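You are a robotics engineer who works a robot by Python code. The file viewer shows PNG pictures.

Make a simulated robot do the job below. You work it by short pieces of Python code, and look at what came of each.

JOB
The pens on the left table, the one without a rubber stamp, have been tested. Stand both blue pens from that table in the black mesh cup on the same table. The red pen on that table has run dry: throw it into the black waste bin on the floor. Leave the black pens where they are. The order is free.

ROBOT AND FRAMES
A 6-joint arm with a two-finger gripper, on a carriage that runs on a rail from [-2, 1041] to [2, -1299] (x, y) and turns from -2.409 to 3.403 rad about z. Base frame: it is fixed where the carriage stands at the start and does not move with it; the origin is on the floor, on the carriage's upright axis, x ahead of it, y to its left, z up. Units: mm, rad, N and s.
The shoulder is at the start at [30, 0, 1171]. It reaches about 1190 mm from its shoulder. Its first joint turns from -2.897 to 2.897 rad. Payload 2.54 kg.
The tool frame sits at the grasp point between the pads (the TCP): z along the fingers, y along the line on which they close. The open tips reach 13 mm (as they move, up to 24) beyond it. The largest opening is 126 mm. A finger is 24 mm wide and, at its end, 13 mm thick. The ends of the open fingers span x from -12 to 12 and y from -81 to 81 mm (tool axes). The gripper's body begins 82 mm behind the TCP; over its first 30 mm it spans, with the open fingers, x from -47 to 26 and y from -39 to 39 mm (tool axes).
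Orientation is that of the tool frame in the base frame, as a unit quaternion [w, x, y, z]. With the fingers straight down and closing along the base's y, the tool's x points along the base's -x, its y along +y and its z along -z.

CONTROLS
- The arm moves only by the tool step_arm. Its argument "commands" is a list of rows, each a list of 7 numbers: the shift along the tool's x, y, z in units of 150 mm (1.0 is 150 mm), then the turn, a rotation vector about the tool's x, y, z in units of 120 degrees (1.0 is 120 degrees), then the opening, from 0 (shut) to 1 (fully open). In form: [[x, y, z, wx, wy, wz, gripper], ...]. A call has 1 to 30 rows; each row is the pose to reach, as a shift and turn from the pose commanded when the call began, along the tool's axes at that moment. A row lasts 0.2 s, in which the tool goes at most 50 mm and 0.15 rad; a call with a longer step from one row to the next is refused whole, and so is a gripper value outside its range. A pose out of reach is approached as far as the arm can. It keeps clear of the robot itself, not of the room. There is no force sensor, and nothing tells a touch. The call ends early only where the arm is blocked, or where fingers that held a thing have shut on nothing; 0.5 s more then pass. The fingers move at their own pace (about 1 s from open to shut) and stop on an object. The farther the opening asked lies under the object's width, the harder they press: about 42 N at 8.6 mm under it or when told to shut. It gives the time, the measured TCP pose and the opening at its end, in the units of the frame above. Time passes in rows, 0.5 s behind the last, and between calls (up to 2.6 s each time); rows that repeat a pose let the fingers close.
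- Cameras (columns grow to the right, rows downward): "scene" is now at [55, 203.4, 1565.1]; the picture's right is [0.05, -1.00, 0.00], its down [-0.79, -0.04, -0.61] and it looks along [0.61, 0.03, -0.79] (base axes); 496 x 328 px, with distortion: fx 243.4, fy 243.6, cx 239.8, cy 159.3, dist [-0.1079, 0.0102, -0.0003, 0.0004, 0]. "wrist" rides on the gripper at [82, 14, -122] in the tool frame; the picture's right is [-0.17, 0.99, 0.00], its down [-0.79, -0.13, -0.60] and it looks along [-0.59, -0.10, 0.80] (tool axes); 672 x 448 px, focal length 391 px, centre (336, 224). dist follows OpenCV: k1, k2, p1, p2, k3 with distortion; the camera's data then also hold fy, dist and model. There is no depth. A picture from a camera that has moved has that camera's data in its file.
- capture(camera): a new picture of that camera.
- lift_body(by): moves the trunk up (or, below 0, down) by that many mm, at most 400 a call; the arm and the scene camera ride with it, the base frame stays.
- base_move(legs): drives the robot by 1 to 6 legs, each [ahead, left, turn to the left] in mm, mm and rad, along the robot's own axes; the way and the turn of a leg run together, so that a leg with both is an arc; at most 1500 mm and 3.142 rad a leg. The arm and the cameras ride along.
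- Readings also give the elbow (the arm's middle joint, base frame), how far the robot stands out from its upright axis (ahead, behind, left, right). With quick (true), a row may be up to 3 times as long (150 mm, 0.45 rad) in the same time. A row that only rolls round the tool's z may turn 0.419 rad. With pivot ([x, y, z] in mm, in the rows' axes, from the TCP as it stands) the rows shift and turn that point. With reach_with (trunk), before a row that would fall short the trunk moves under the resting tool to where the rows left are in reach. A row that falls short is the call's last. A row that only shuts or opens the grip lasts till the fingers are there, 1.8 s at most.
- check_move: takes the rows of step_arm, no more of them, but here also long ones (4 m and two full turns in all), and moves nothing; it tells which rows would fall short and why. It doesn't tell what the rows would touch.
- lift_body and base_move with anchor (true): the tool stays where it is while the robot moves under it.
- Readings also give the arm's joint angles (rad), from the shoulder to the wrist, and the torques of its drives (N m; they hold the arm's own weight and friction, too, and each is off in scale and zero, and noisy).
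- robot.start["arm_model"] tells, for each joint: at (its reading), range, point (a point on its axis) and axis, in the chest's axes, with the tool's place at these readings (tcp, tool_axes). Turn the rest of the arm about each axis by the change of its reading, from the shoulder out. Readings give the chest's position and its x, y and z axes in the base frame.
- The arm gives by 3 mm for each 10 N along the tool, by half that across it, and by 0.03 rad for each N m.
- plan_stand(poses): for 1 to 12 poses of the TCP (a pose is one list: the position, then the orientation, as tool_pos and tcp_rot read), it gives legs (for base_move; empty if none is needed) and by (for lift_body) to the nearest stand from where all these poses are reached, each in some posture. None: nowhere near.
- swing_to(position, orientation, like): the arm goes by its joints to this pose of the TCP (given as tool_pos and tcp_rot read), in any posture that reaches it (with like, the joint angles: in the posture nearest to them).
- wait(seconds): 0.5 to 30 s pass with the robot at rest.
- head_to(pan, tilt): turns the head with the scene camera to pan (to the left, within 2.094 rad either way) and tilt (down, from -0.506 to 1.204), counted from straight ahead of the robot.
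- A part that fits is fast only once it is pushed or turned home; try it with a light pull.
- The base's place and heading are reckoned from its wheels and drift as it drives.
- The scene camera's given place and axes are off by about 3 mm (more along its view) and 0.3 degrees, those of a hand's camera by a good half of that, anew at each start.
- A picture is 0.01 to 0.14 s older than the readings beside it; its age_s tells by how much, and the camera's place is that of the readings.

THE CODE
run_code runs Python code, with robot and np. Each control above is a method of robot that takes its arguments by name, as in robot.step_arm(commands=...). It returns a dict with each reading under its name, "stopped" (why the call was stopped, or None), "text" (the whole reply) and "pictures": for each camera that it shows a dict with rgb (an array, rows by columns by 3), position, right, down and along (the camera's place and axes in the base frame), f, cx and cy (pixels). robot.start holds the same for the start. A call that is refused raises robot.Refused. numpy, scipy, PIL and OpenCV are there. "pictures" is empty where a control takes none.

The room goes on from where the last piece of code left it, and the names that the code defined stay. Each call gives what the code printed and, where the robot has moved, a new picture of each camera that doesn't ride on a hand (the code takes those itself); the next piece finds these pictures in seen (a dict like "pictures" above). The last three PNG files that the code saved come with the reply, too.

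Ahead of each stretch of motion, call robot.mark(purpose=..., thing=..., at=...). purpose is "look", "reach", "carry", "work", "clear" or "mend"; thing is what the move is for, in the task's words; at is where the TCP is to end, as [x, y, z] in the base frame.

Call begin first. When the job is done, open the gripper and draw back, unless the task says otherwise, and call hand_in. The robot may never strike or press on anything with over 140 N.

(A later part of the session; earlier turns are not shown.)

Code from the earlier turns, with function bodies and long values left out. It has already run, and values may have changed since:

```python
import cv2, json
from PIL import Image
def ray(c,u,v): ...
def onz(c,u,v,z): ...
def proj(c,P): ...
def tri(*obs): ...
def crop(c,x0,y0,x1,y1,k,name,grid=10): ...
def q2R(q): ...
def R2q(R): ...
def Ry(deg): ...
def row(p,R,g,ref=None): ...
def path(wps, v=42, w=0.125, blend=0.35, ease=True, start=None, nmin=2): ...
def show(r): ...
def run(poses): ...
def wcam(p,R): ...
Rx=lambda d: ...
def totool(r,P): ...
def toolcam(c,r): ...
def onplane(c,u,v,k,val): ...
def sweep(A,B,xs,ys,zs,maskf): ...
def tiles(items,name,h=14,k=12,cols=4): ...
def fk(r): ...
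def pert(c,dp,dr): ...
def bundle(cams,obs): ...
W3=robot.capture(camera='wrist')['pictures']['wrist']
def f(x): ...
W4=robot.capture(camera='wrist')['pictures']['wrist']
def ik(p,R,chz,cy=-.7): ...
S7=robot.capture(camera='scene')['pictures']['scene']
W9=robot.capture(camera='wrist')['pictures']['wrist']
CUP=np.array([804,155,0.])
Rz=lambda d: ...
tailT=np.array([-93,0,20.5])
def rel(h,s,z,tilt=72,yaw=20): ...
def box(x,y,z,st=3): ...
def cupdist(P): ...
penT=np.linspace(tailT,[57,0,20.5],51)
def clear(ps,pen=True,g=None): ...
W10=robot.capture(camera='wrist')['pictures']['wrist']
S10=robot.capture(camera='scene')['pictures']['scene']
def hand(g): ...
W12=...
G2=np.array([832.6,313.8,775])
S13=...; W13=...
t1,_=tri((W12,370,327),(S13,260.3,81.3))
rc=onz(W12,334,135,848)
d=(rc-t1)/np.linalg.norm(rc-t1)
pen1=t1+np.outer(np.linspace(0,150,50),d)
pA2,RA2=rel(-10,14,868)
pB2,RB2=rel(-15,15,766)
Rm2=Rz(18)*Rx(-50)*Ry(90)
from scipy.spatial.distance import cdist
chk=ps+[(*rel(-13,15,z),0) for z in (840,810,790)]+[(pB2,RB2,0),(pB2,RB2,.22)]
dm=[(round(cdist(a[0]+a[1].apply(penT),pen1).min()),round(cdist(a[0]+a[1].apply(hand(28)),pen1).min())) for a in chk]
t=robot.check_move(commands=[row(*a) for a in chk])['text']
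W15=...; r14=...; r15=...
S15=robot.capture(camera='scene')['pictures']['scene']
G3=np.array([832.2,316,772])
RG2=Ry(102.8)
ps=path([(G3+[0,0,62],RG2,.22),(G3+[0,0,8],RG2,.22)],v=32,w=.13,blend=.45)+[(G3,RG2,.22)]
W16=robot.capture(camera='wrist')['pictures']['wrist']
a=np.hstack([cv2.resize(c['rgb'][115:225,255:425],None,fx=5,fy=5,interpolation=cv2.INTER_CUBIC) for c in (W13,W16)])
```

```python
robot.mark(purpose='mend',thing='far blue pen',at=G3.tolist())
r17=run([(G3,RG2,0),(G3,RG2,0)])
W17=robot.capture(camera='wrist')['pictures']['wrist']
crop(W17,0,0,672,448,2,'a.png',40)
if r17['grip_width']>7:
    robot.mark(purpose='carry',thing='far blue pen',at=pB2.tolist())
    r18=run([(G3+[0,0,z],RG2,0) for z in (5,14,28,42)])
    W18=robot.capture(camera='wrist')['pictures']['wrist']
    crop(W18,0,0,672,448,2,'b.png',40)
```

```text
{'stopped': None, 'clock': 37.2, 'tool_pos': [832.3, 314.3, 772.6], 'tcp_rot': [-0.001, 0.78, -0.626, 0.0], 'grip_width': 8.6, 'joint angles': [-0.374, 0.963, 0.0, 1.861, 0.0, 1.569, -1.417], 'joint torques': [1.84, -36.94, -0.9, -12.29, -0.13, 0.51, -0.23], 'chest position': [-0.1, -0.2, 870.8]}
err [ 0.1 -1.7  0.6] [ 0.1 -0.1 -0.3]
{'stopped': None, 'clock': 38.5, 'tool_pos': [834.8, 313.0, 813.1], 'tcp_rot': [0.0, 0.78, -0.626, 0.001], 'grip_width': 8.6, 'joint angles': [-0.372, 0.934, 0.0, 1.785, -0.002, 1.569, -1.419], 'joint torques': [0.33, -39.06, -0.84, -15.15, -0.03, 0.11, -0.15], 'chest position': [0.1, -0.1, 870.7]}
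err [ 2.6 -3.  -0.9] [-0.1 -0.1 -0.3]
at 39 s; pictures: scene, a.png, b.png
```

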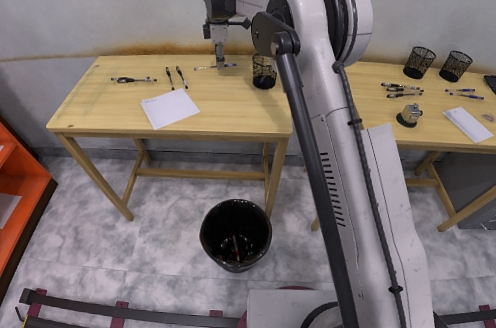

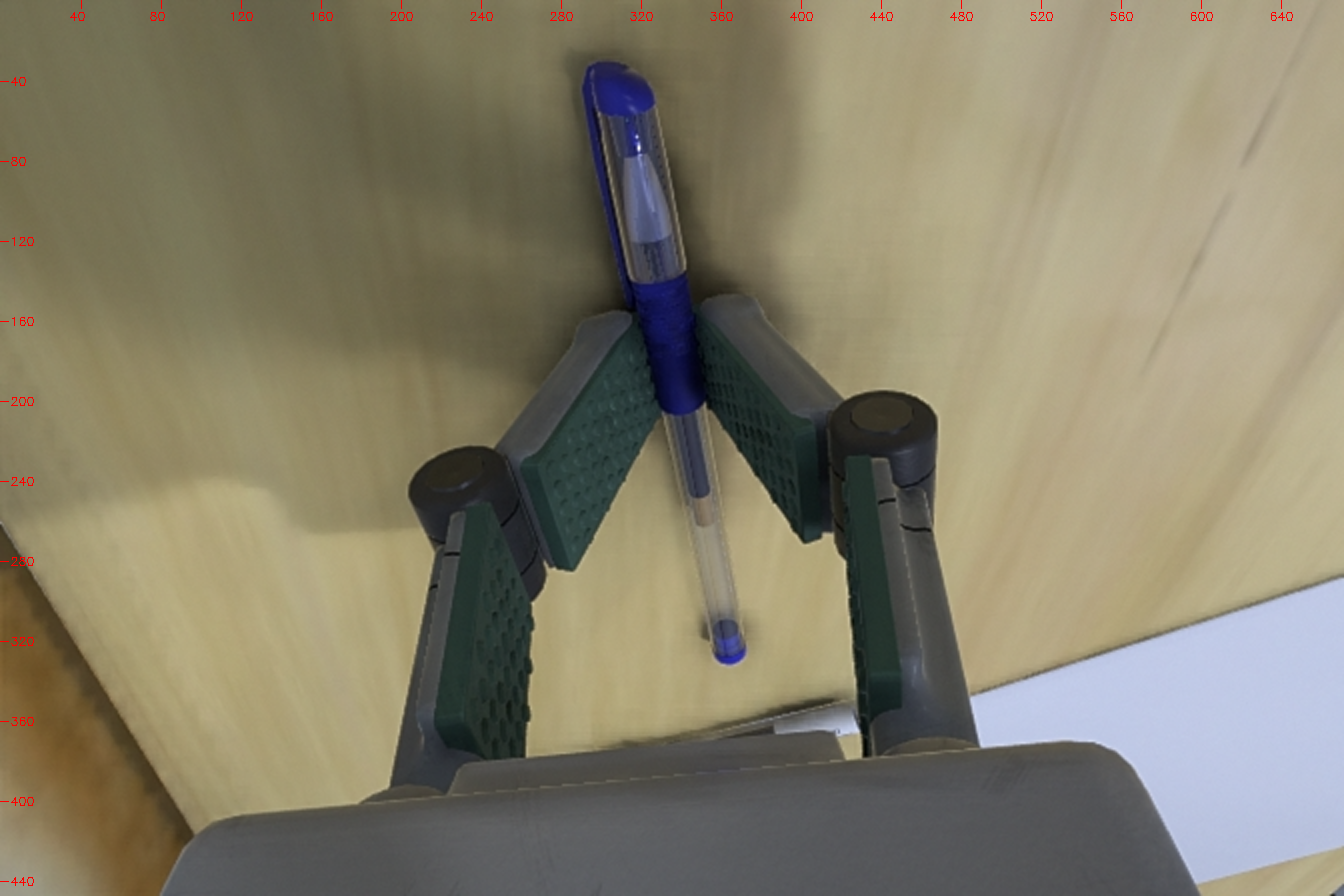

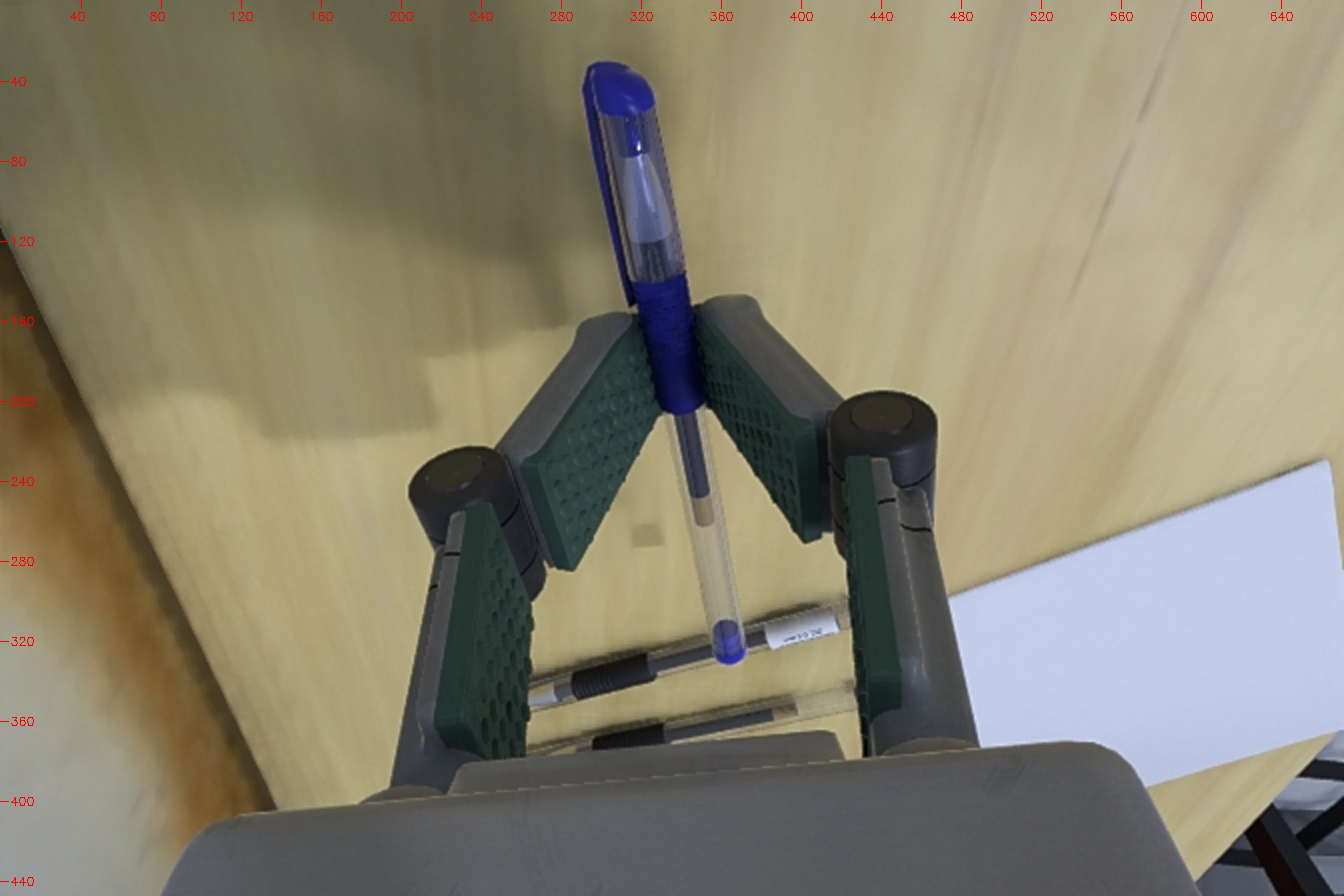

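```python
tailT=np.array([-92,0,18.]);penT=np.linspace(tailT,[57,0,18],51)
pA2,RA2=rel(-10,13,868);pB2,RB2=rel(-14,13,769)
ps=path([(G3+[0,-6,72],RG2,0),(np.array([812,238,878])-Rm2.apply(tailT),Rm2,0),(pA2,RA2,0)],v=36,w=.13,blend=.45)
print([round(cupdist(a[0]+a[1].apply(penT))-5) for a in ps])
robot.mark(purpose='carry',thing='far blue pen',at=pB2.tolist())
r19=run(ps)
W19=robot.capture(camera='wrist')['pictures']['wrist']
crop(W19,0,0,672,448,2,'a.png',40)
for h,s_,z,g in [(-14,13,769,.17),(-14,12,768,.17),(-18,12,768,.17),(-10,12,768,.17),(-14,12,770,.2)]:
    p_,R_=rel(h,s_,z);clear([(p_,R_,g)]);print(cdist(p_+R_.apply(penT),pen1).min())
```

```text
[61, 47, 37, 45, 57, 62, 60, 50, 33, 21, 24, 30]
{'stopped': None, 'clock': 41.4, 'tool_pos': [818.4, 158.6, 961.5], 'tcp_rot': [0.337, 0.662, -0.464, 0.482], 'grip_width': 8.6, 'joint angles': [-0.478, 0.789, 0.0, 1.946, -1.255, 1.695, -1.529], 'joint torques': [1.38, -34.08, -0.71, -14.35, -1.53, 0.03, -0.27], 'chest position': [-0.0, -0.1, 870.8]}
err [1.7 0.4 0.4] [-0.  -0.1 -0. ]
[815.3 162.  862.1] hand-cup 1 hand z 843 ('pen-cup 15', array([811.4, 172.6, 769. ])) [-0.48, 0.9, 2.12, -1.25, 1.7, -1.53]
17.987562126260904
[814.4 161.6 861.1] hand-cup 2 hand z 842 ('pen-cup 15', array([810.5, 172.3, 768. ])) [-0.48, 0.89, 2.12, -1.25, 1.7, -1.53]
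16.925721575348394
[813.  165.4 861.1] hand-cup 3 hand z 842 ('pen-cup 12', array([809.1, 176. , 768. ])) [-0.49, 0.9, 2.12, -1.25, 1.7, -1.53]
17.619032708519615
[815.7 157.9 861.1] hand-cup -0 hand z 842 ('pen-cup 17', array([811.9, 168.5, 768. ])) [-0.48, 0.89, 2.12, -1.25, 1.69, -1.53]
16.59087900564289
[814.4 161.6 863.1] hand-cup 0 hand z 844 ('pen-cup 15', array([810.5, 172.3, 770. ])) [-0.48, 0.89, 2.12, -1.25, 1.7, -1.53]
17.08015216369928
at 41 s; pictures: scene, a.png
```

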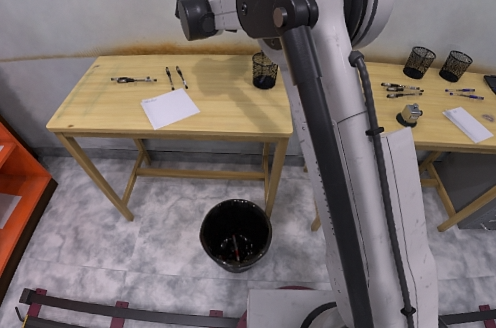

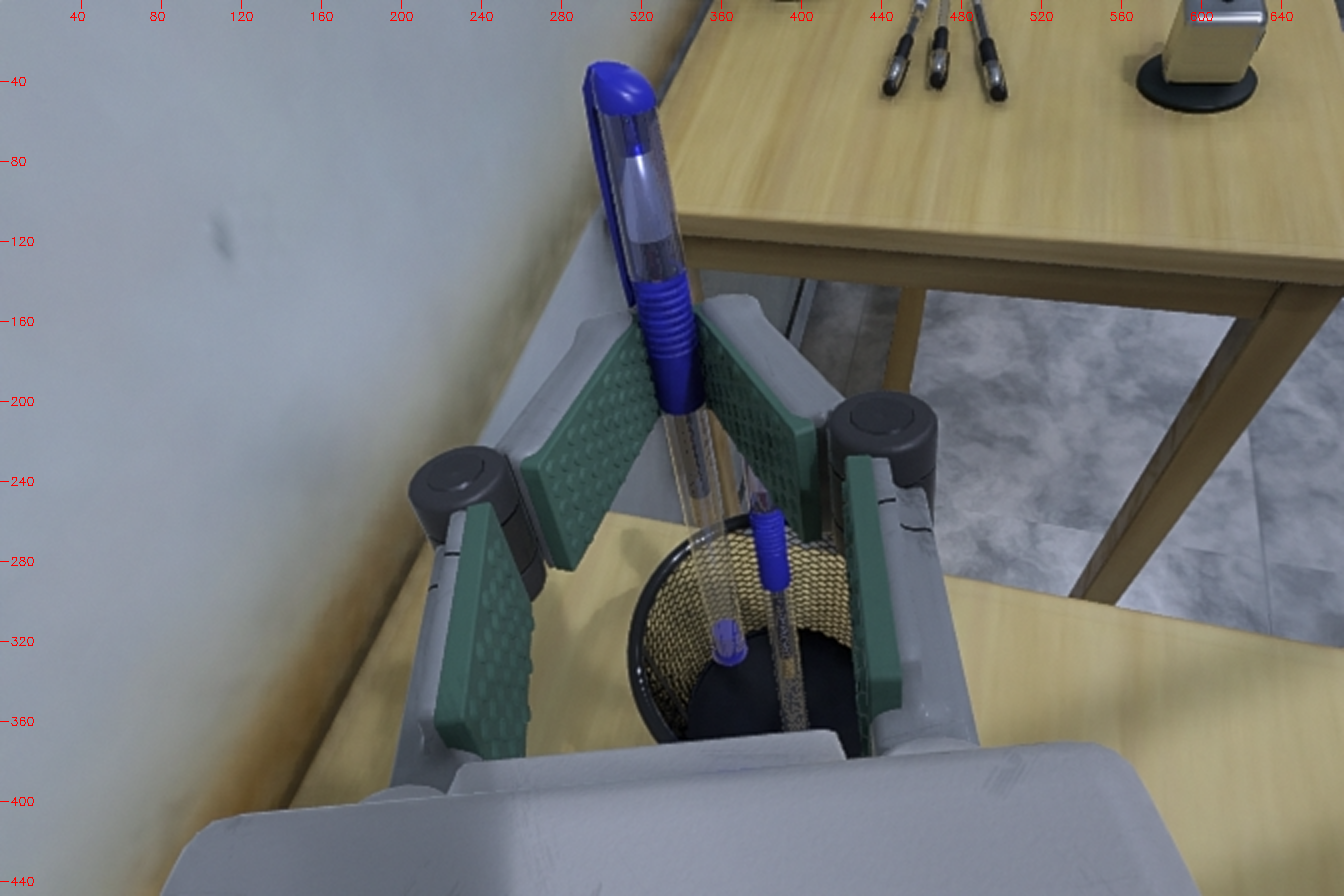

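```python
pB2,RB2=rel(-17,10,770);clear([(pB2,RB2,.17)])
robot.mark(purpose='carry',thing='far blue pen',at=pB2.tolist())
r20=run(path([(pB2,RB2,0)],v=28))
W20=robot.capture(camera='wrist')['pictures']['wrist']
crop(W20,0,0,672,448,2,'a.png',40)
if r20['stopped'] is None and r20['grip_width']>6:
    robot.mark(purpose='clear',thing='far blue pen',at=pB2.tolist())
    r21=run([(pB2,RB2,.18)])
    W21=robot.capture(camera='wrist')['pictures']['wrist']
    crop(W21,0,0,672,448,2,'b.png',40)
```

```text
[811.5 163.8 863.1] hand-cup 5 hand z 844 ('pen-cup 14', array([807.6, 174.4, 770. ])) [-0.49, 0.89, 2.12, -1.25, 1.7, -1.53]
{'stopped': None, 'clock': 42.8, 'tool_pos': [813.9, 163.7, 863.1], 'tcp_rot': [0.337, 0.662, -0.465, 0.482], 'grip_width': 8.6, 'joint angles': [-0.487, 0.894, 0.0, 2.119, -1.255, 1.702, -1.525], 'joint torques': [1.36, -35.86, 0.61, -12.5, -1.39, 0.18, -0.11], 'chest position': [0.1, -0.1, 870.8]}
err [ 2.4 -0.1  0. ] [ 0.  -0.1 -0.1]
{'stopped': None, 'clock': 43.3, 'tool_pos': [813.9, 163.8, 863.0], 'tcp_rot': [0.337, 0.662, -0.465, 0.482], 'grip_width': 21.2, 'joint angles': [-0.487, 0.894, 0.0, 2.119, -1.253, 1.703, -1.525], 'joint torques': [1.9, -35.48, -0.57, -13.08, -1.44, 0.1, -0.12], 'chest position': [0.1, -0.1, 870.8]}
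err [ 2.4  0.  -0.1] [ 0.  -0.1 -0.1]
at 43 s; pictures: scene, a.png, b.png
```

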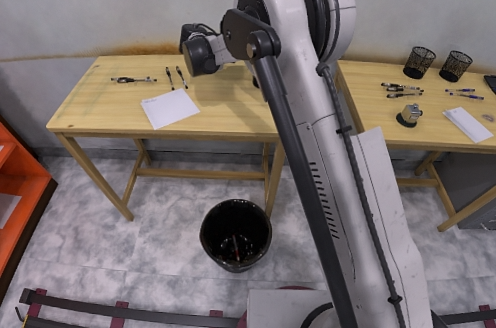

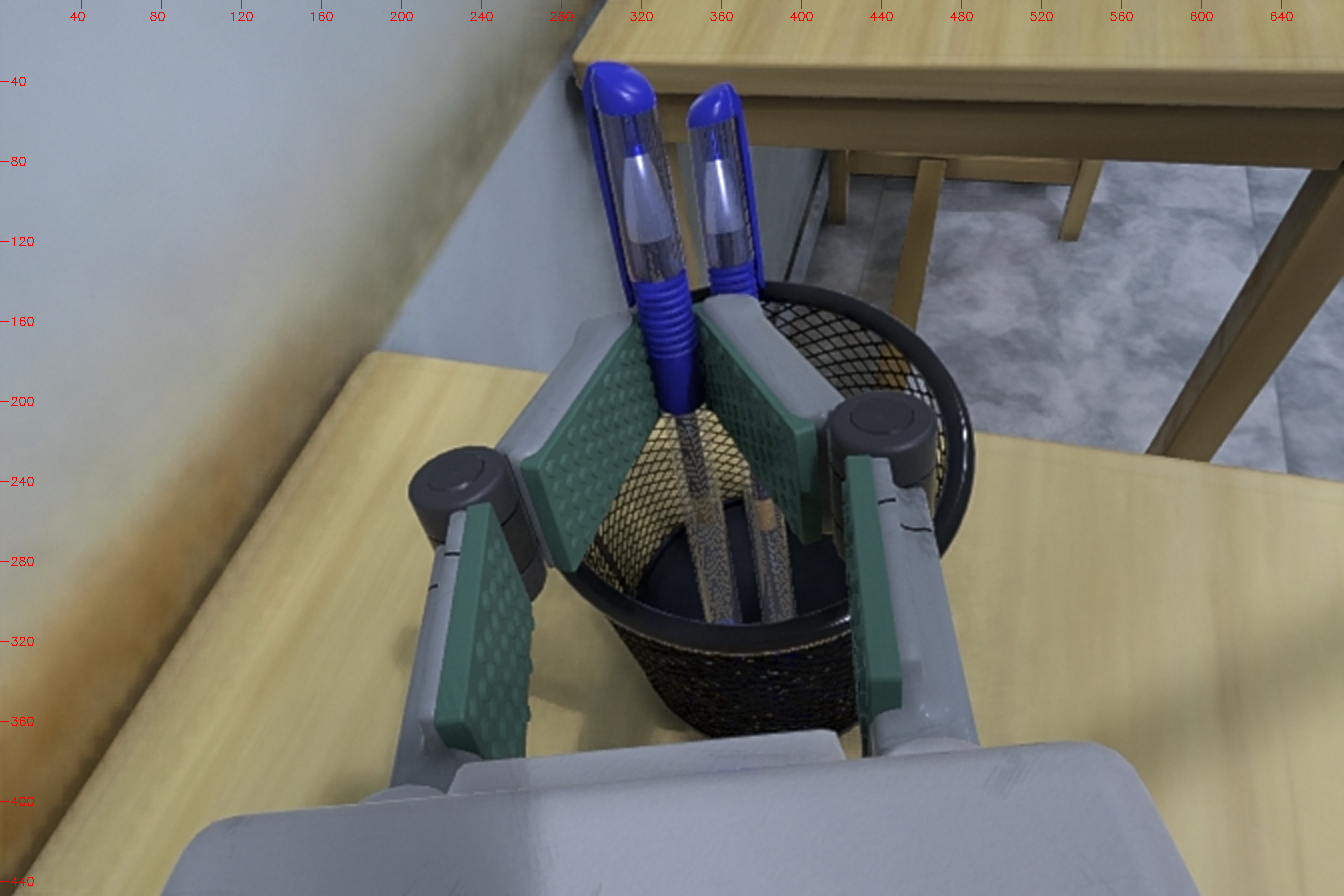

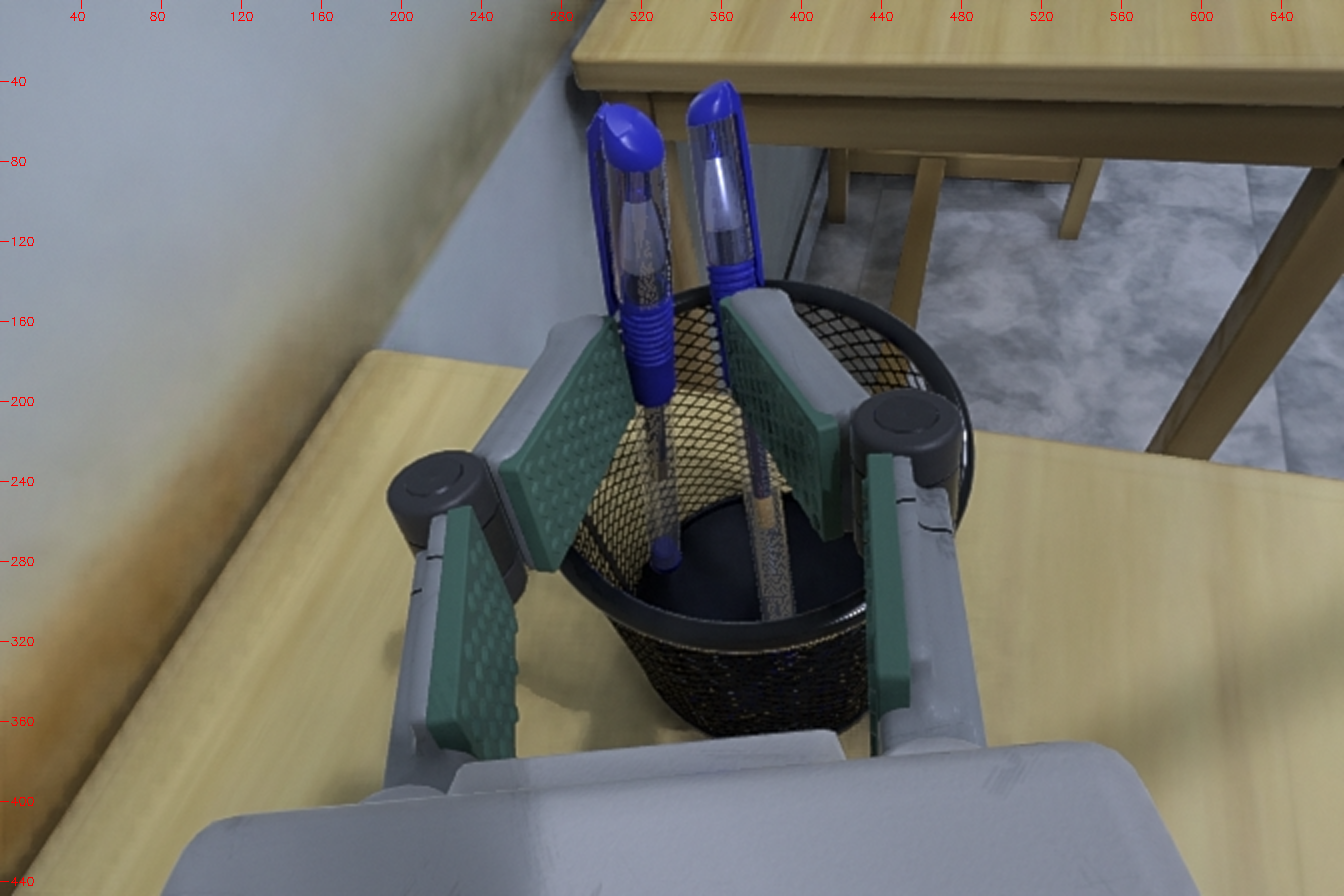

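```python
rr=robot.capture(camera='wrist');W22=rr['pictures']['wrist'];print(rr.get('clock'),rr.get('grip_width'))
crop(W22,0,0,672,448,2,'a.png',40)
a=np.hstack([cv2.resize(c['rgb'][20:330,260:410],None,fx=4,fy=4,interpolation=cv2.INTER_CUBIC) for c in (W20,W21,W22)])
Image.fromarray(np.clip((a/255.)**.7*255,0,255).astype(np.uint8)).save('b.png')
```

```text
None None
at 43 s; pictures: a.png, b.png
```

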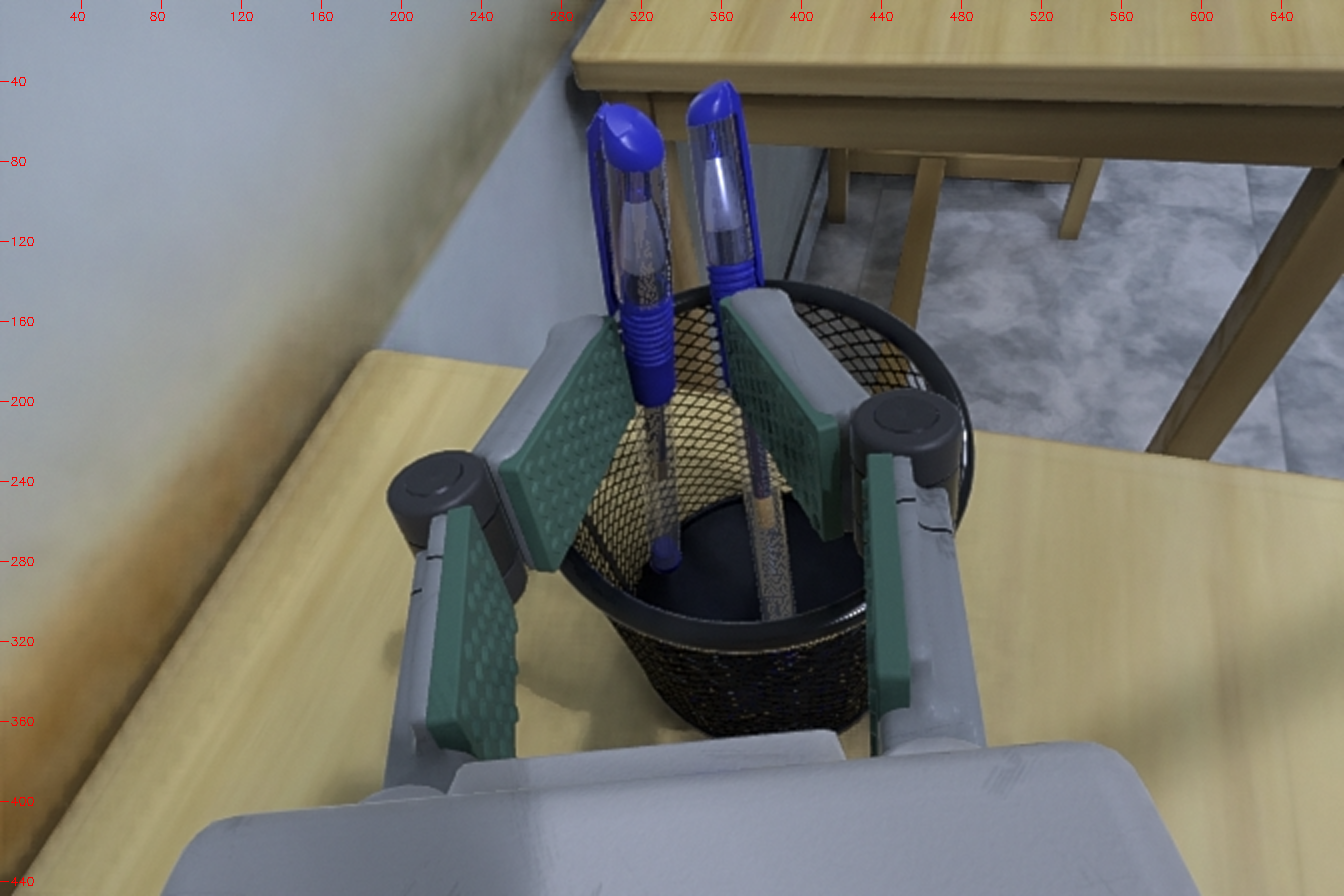

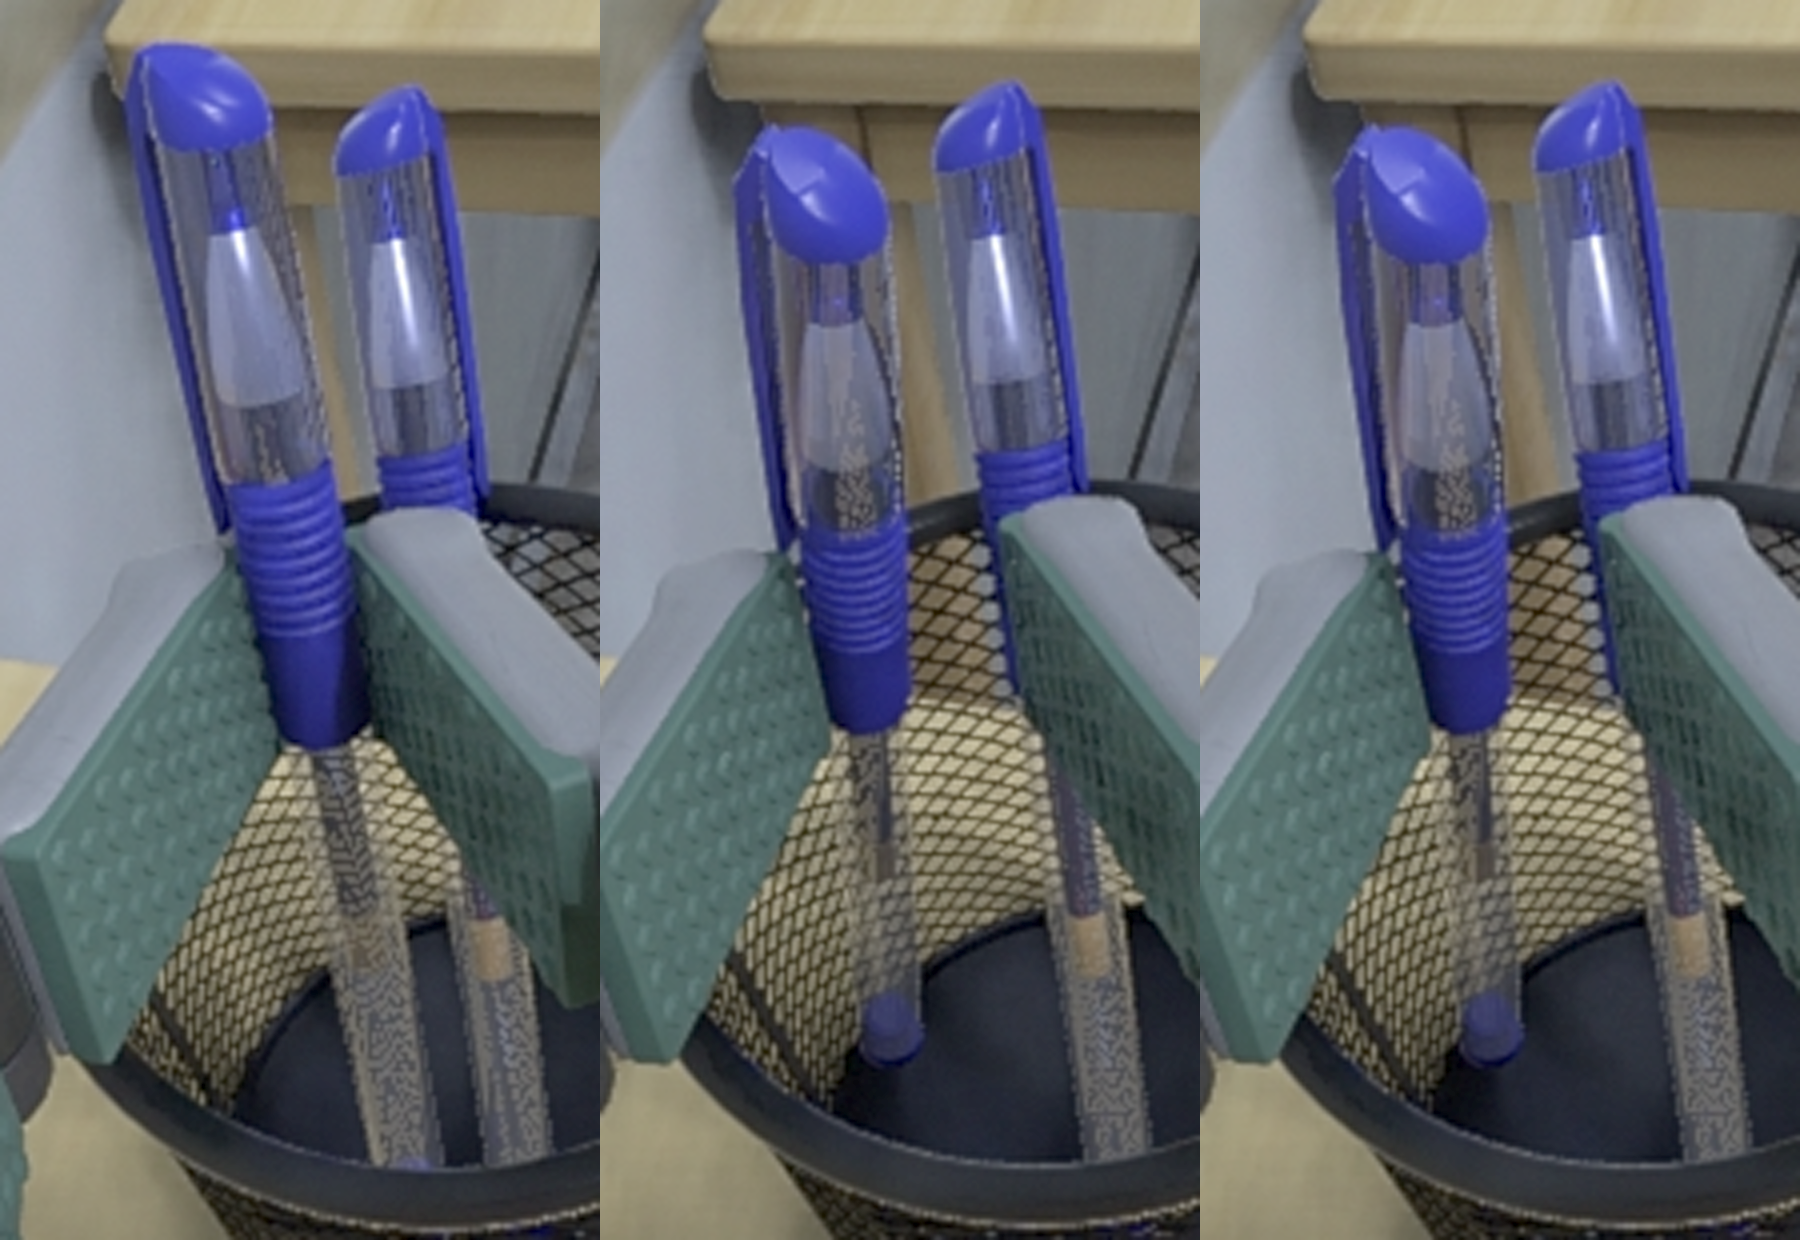

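```python
Rn=q2R(r21['tcp_rot']);pn=np.array(r21['tool_pos']);off=np.array([1.5,0,0.])
supT=np.array([12,-10.6,23.]);sup=pn+Rn.apply(supT);print('support',sup,proj(W22,sup))
o,d=ray(W22,332,277);ts=np.arange(150,320,.5);Q=o+np.outer(ts,d);e=np.linalg.norm(Q-sup,axis=1);print('tail',Q[np.argmin(abs(e-105))])
top=tri((W12,329,37),(W20,362,41));print('first top',top)
print('first grip end',tri((W12,343.5,192),(W19,387,293),(W15,387,291)),'g0',tri((W12,334,131),(W19,383,256),(W20,365,133)))
g1=tri((W12,343.5,192),(W19,387,293),(W15,387,291))[0];g0=tri((W12,334,131),(W19,383,256),(W20,365,133))[0]
hs=lambda P:(Rz(-20).apply(P-CUP)*[1,-1,1])[...,[1,0,2]]
print('h,s,z',hs(sup),hs(g1),hs(g0),hs(t1))
def hand(g):
    o=g/2;A=box((-12,12),(0,13),(-18,24),2);A[:,1]+=o+np.clip(15-A[:,2],0,None)/3
    K=box((-15,15),(-10,10),(-10,10),2);K=K[np.hypot(K[:,1],K[:,2])<=10.3]+[0,o+27,-27]
    F=np.vstack([A,K,box((-13,13),(o+10,o+36),(-82,-36))])
    return np.vstack([F,F*[1,-1,1],box((-47,26),(-39,39),(-112,-82),6),box((-55,55),(-60,60),(-170,-112),8),box((60,105),(-8,36),(-148,-102),6)])
def dip(h,s,z,tilt):
    R=Rz(20)*Rx(-tilt)*Ry(90);return CUP+Rz(20).apply([s,-h,z])-R.apply(supT),R
for tilt in (60,52,45):
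  for h in (16,10):
    for s_ in (18,14):
        p_,R_=dip(h,s_,854,tilt)
        print(tilt,h,s_,[(round(cupdist(p_+R_.apply(hand(g))),1),round(cdist(p_+R_.apply(hand(g)),pen1).min()-5,1)) for g in (21,32)])
```

```text
support [832.6 143.4 867.3] [[301.7 156.9]]
tail [837.3 145.8 762.6]
first top (array([812.7, 108.9, 897.2]), [0.0, 0.0])
first grip end (array([810.5, 131.5, 833.8]), [0.6, 0.5, 0.5]) g0 (array([813.7, 119.1, 860.3]), [0.2, 0.8, 1.0])
h,s,z [ 20.7  22.9 867.3] [ 24.3  -1.9 833.8] [ 37.1  -3.1 860.3] [-14.3  -4.9 764.9]
60 16 18 [(np.float64(1.6), np.float64(20.6)), (np.float64(-1.3), np.float64(21.3))]
60 16 14 [(np.float64(3.6), np.float64(21.0)), (np.float64(0.9), np.float64(22.4))]
60 10 18 [(np.float64(-0.0), np.float64(25.4)), (np.float64(-1.8), np.float64(25.9))]
60 10 14 [(np.float64(1.9), np.float64(25.7)), (np.float64(-0.7), np.float64(26.9))]
52 16 18 [(np.float64(4.8), np.float64(23.6)), (np.float64(1.1), np.float64(24.3))]
52 16 14 [(np.float64(7.3), np.float64(24.0)), (np.float64(3.8), np.float64(25.4))]
52 10 18 [(np.float64(3.0), np.float64(28.3)), (np.float64(-0.4), np.float64(28.9))]
52 10 14 [(np.float64(5.2), np.float64(28.7)), (np.float64(2.1), np.float64(29.9))]
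45 16 18 [(np.float64(7.0), np.float64(23.6)), (np.float64(2.8), np.float64(24.3))]
45 16 14 [(np.float64(9.9), np.float64(24.0)), (np.float64(5.9), np.float64(25.4))]
45 10 18 [(np.float64(5.1), np.float64(28.3)), (np.float64(1.3), np.float64(29.0))]
45 10 14 [(np.float64(7.7), np.float64(28.7)), (np.float64(4.2), np.float64(29.9))]
at 43 s; pictures: none, as the robot has not moved
```

```python
pD,RD=dip(16,14,854,48);pD=pD-off
ps=path([(pD,RD,.18)],v=20,w=.12)
ps=[(a[0],a[1],g) for a,g in zip(ps,[.18]*(len(ps)-2)+[.22,.26])]
print([round(cupdist(a[0]+off+a[1].apply(hand(126*a[2]))),1) for a in ps])
t=robot.check_move(commands=[row(*a) for a in ps])['text'];print(t)
if 'every row' in t:
    robot.mark(purpose='mend',thing='far blue pen',at=pD.tolist())
    r23=run(ps)
    W23=robot.capture(camera='wrist')['pictures']['wrist']
    crop(W23,0,0,672,448,2,'a.png',40)
```

```text
[np.float64(4.1), np.float64(6.6), np.float64(7.3), np.float64(6.3), np.float64(4.8)]
every row is in reach
{'stopped': None, 'clock': 44.8, 'tool_pos': [803.7, 164.4, 859.9], 'tcp_rot': [0.234, 0.747, -0.525, 0.335], 'grip_width': 31.9, 'joint angles': [-0.433, 0.773, 0.0, 2.004, -0.838, 1.634, -1.511], 'joint torques': [2.81, -34.22, -0.33, -14.68, -1.02, 0.03, -0.27], 'chest position': [0.1, -0.1, 870.7]}
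err [ 1.1 -0.3 -0.6] [-0.2 -0.2 -0.1]
at 45 s; pictures: scene, a.png
```

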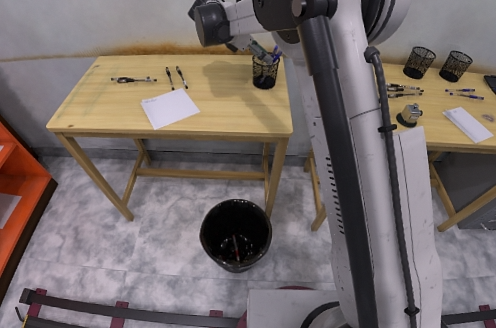

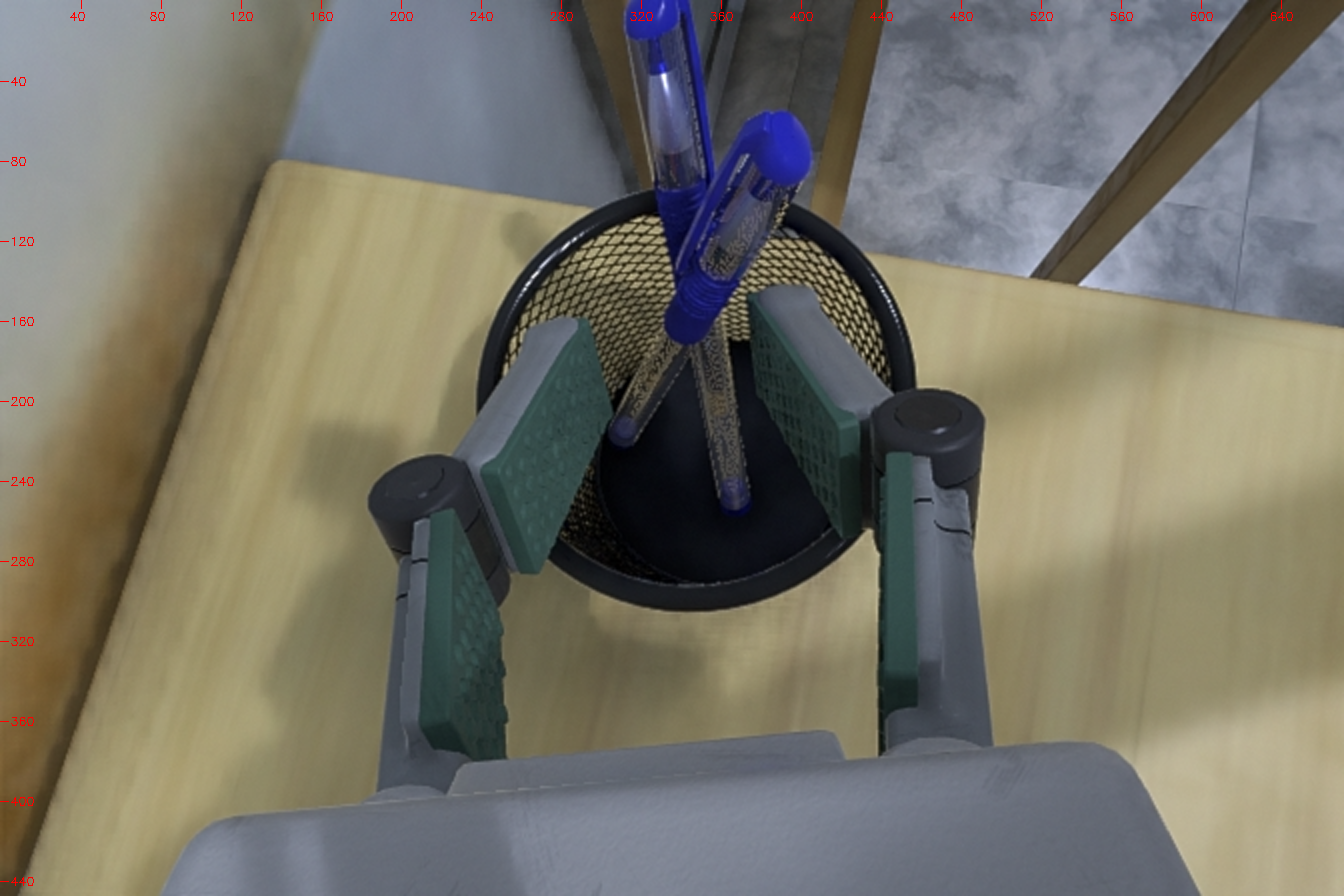

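```python
ax=RD.apply([0,0,-1])
ps=[(pD+ax*d_+[0,0,u],RD,g) for d_,u,g in [(6,0,.26),(16,0,.26),(32,1,.26),(58,3,.26),(92,6,.5),(130,10,.8),(162,14,1),(175,15,1)]]
print([round(cupdist(a[0]+off+a[1].apply(hand(126*a[2]))),1) for a in ps])
t=robot.check_move(commands=[row(*a) for a in ps])['text'];print(t)
if 'every row' in t:
    robot.mark(purpose='clear',thing='far blue pen',at=ps[-1][0].tolist())
    r24=run(ps)
    W24=robot.capture(camera='wrist')['pictures']['wrist']
    crop(W24,0,0,672,448,2,'a.png',40)
    S24=robot.capture(camera='scene')['pictures']['scene']
    a=np.vstack([cv2.resize(c['rgb'][30:140,90:310],None,fx=6,fy=6,interpolation=cv2.INTER_CUBIC) for c in (S7,S24)])
    Image.fromarray(a).save('b.png')
    crop(S24,190,190,285,285,7,'c.png',10)
```

```text
[np.float64(6.2), np.float64(6.9), np.float64(13.2), np.float64(32.3), np.float64(65.3), np.float64(107.9), np.float64(144.4), np.float64(157.4)]
every row is in reach
{'stopped': None, 'clock': 46.8, 'tool_pos': [760.1, 289.8, 993.1], 'tcp_rot': [0.232, 0.748, -0.527, 0.331], 'grip_width': 124.9, 'joint angles': [-0.595, 0.731, 0.0, 1.696, -0.82, 1.752, -1.4], 'joint torques': [1.51, -34.93, -0.31, -14.84, -1.15, 0.31, -0.18], 'chest position': [0.1, -0.1, 870.7]}
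err [2.  2.9 0.5] [ 0.3  0.  -0.3]
at 47 s; pictures: scene, a.png, b.png, c.png
```

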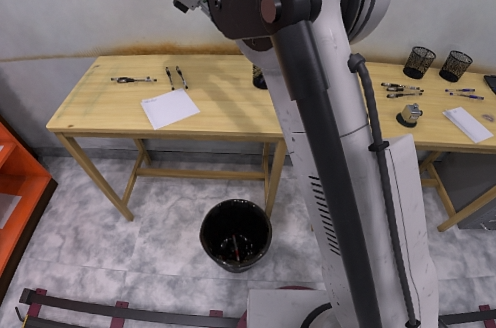

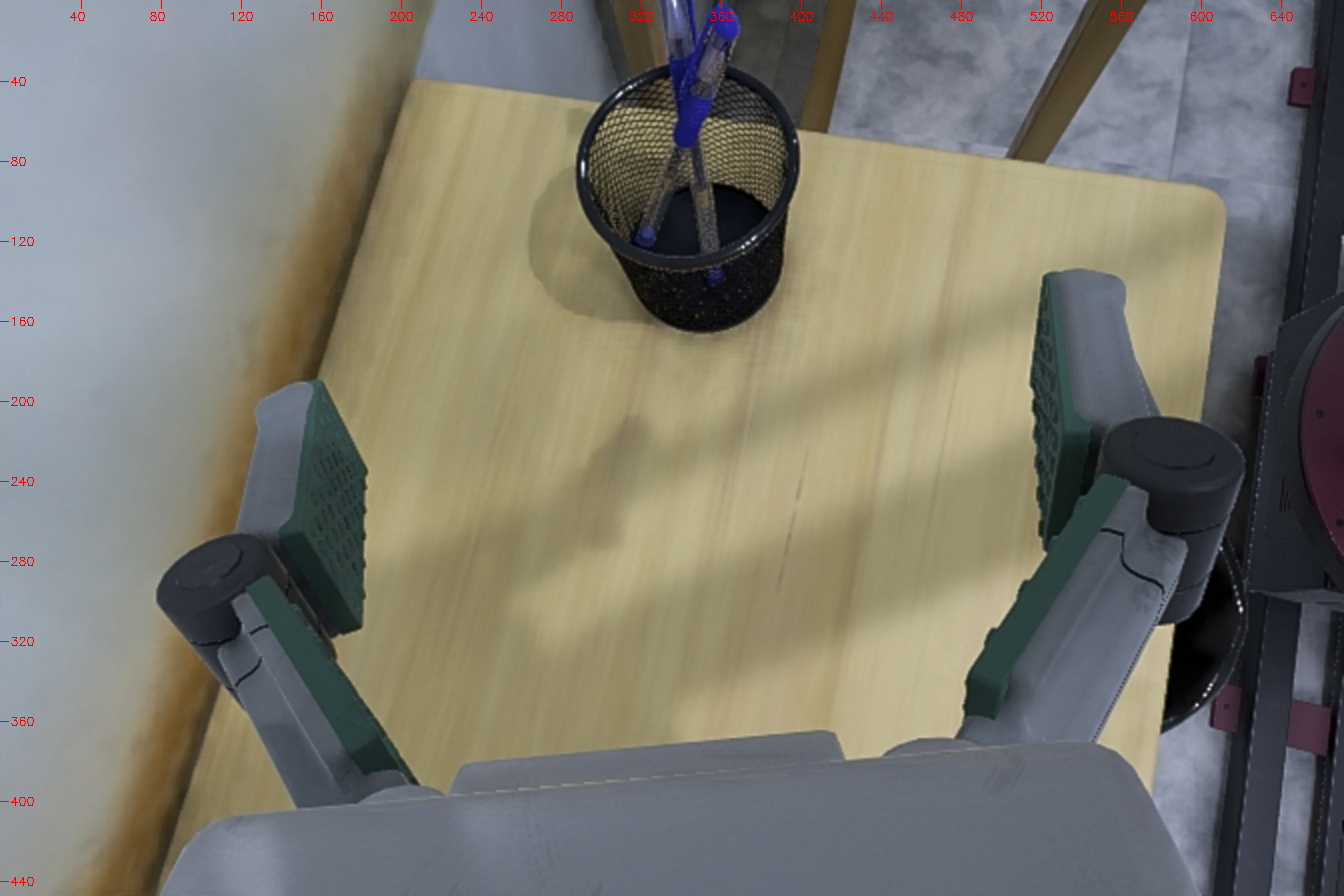

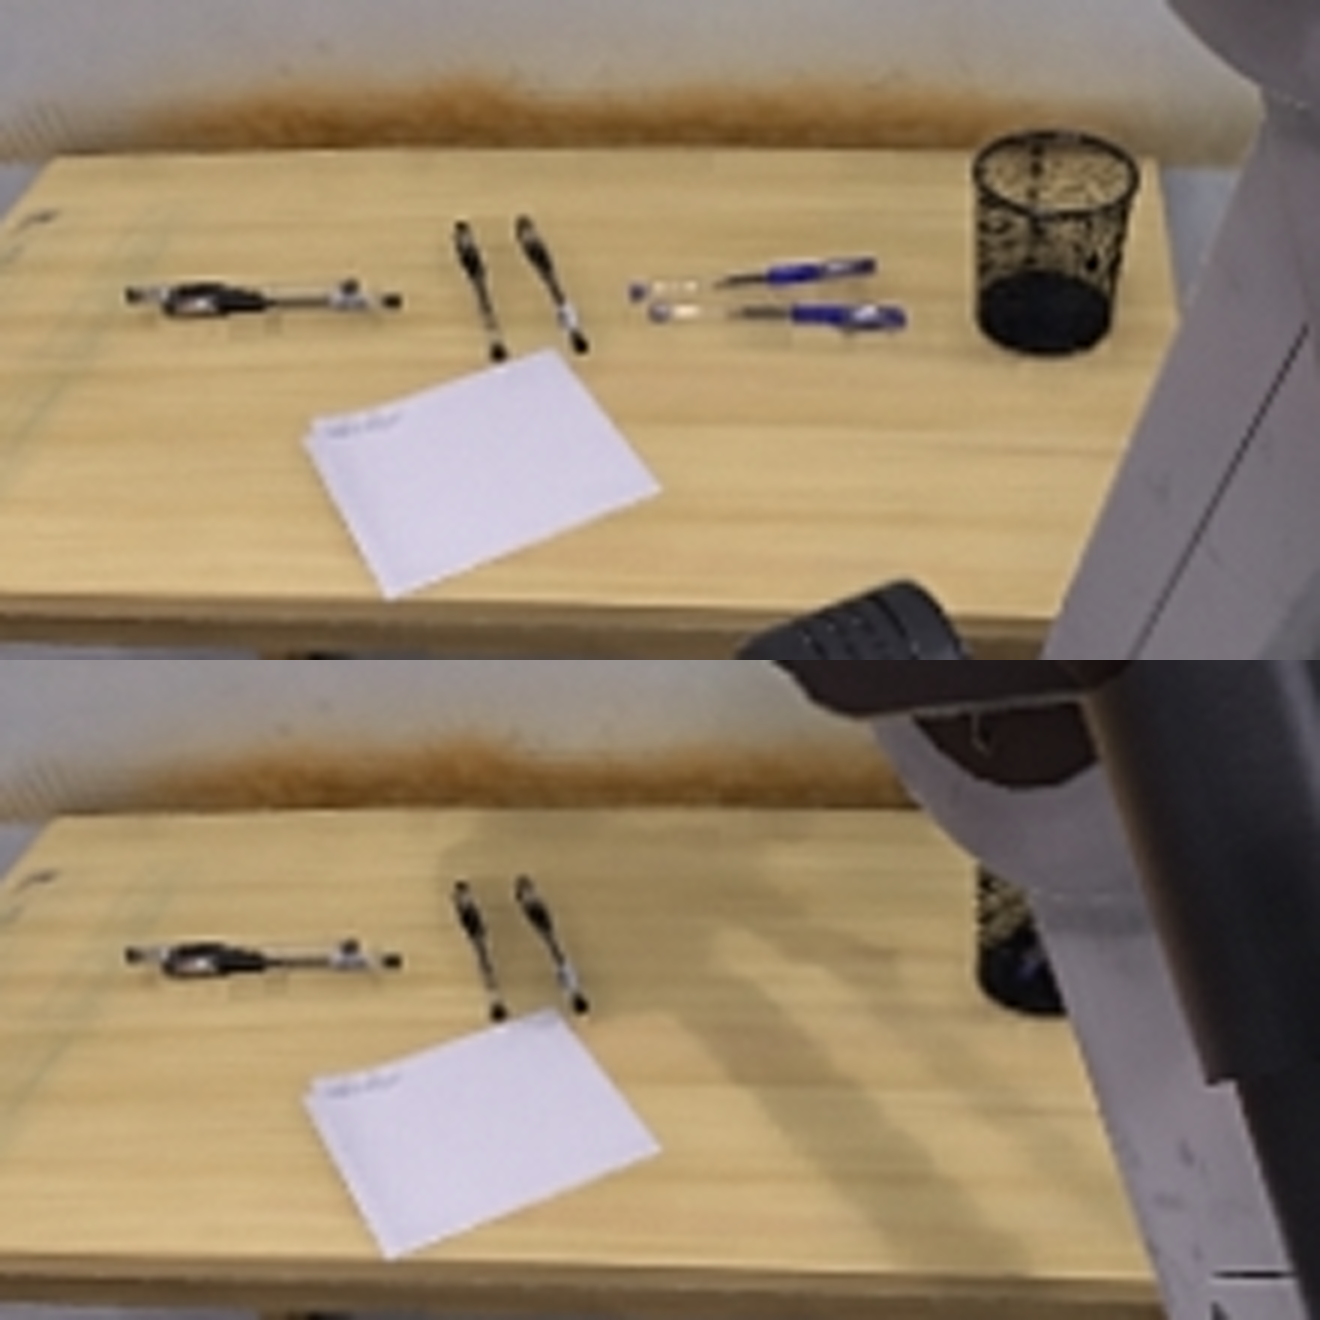

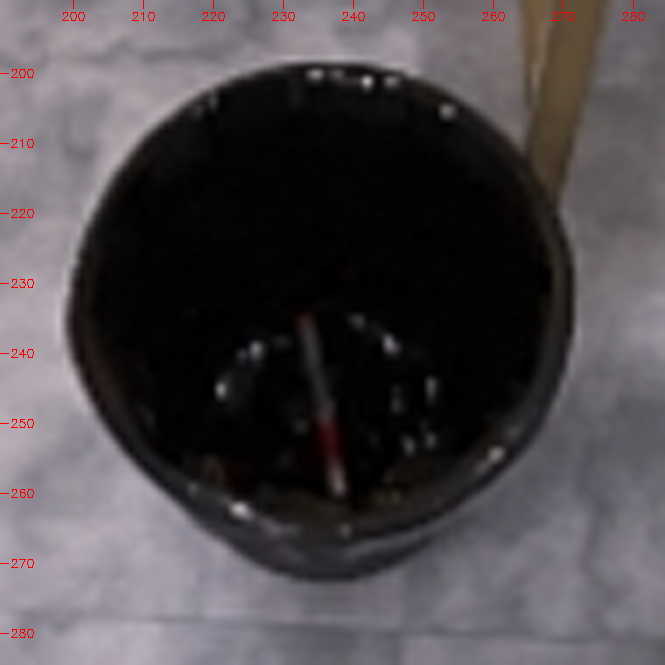

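```python
W25=robot.capture(camera='wrist')['pictures']['wrist']
a=np.hstack([cv2.resize(c['rgb'][0:175,270:415],None,fx=5,fy=5,interpolation=cv2.INTER_CUBIC) for c in (W24,W25)])
Image.fromarray(np.clip((a/255.)**.7*255,0,255).astype(np.uint8)).save('a.png')
print('tail 2',tri((W23,310.5,215),(W24,322,119)),'top 2',tri((W23,389,76),(W24,362,12)),'tail 1',tri((W23,367,250),(W24,357,138)))
```

```text
tail 2 (array([837.2, 151.9, 761.1]), [0.2, 0.2]) top 2 (array([790.9, 131.5, 899.6]), [0.2, 0.2]) tail 1 (array([796.7, 166.1, 761.8]), [0.0, 0.0])
at 47 s; pictures: a.png
```

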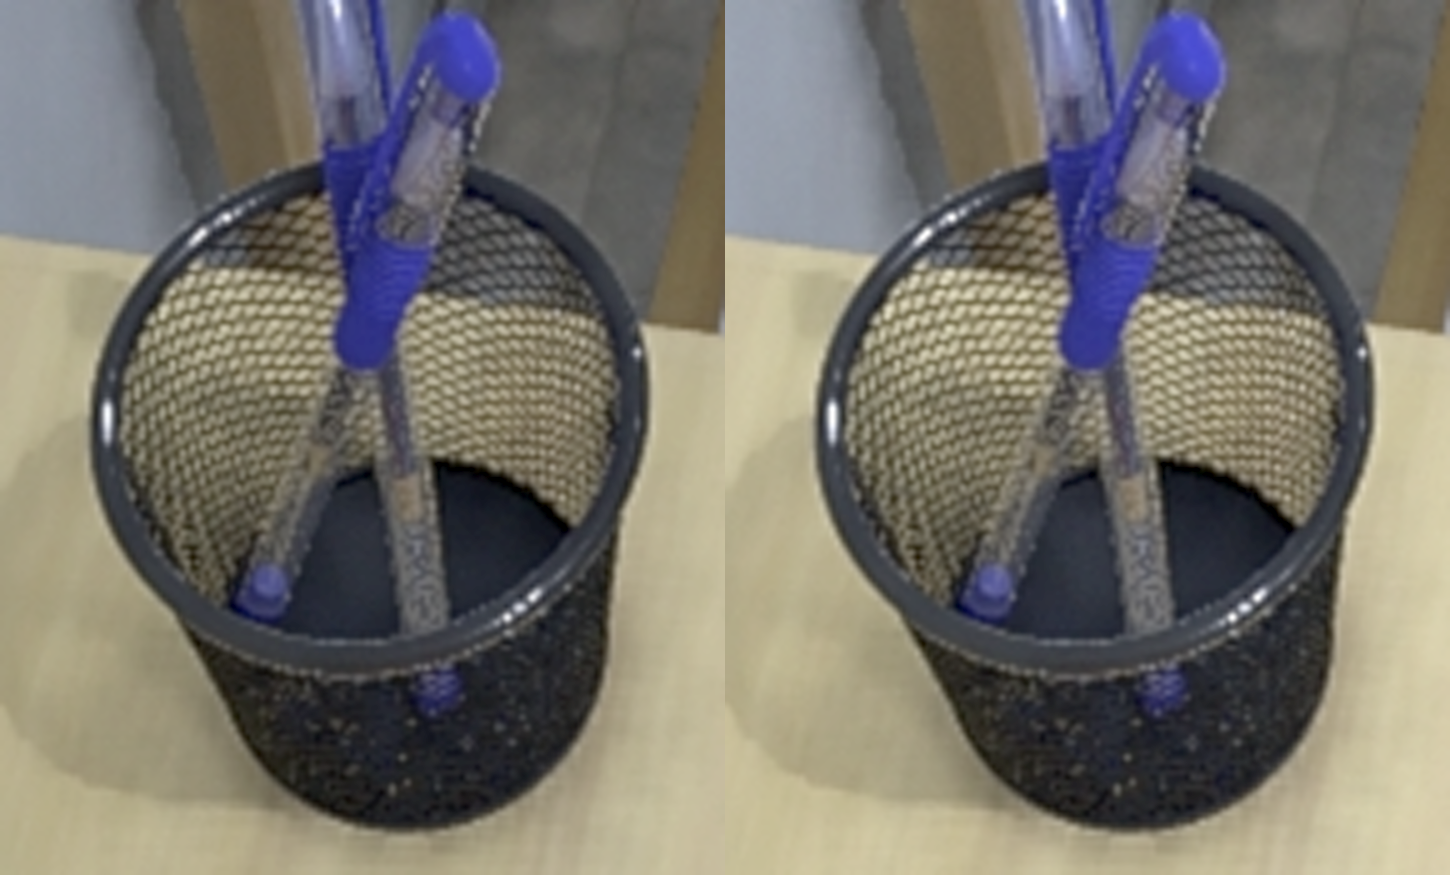

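Request:
hand_in()

```text
Handed in.
```

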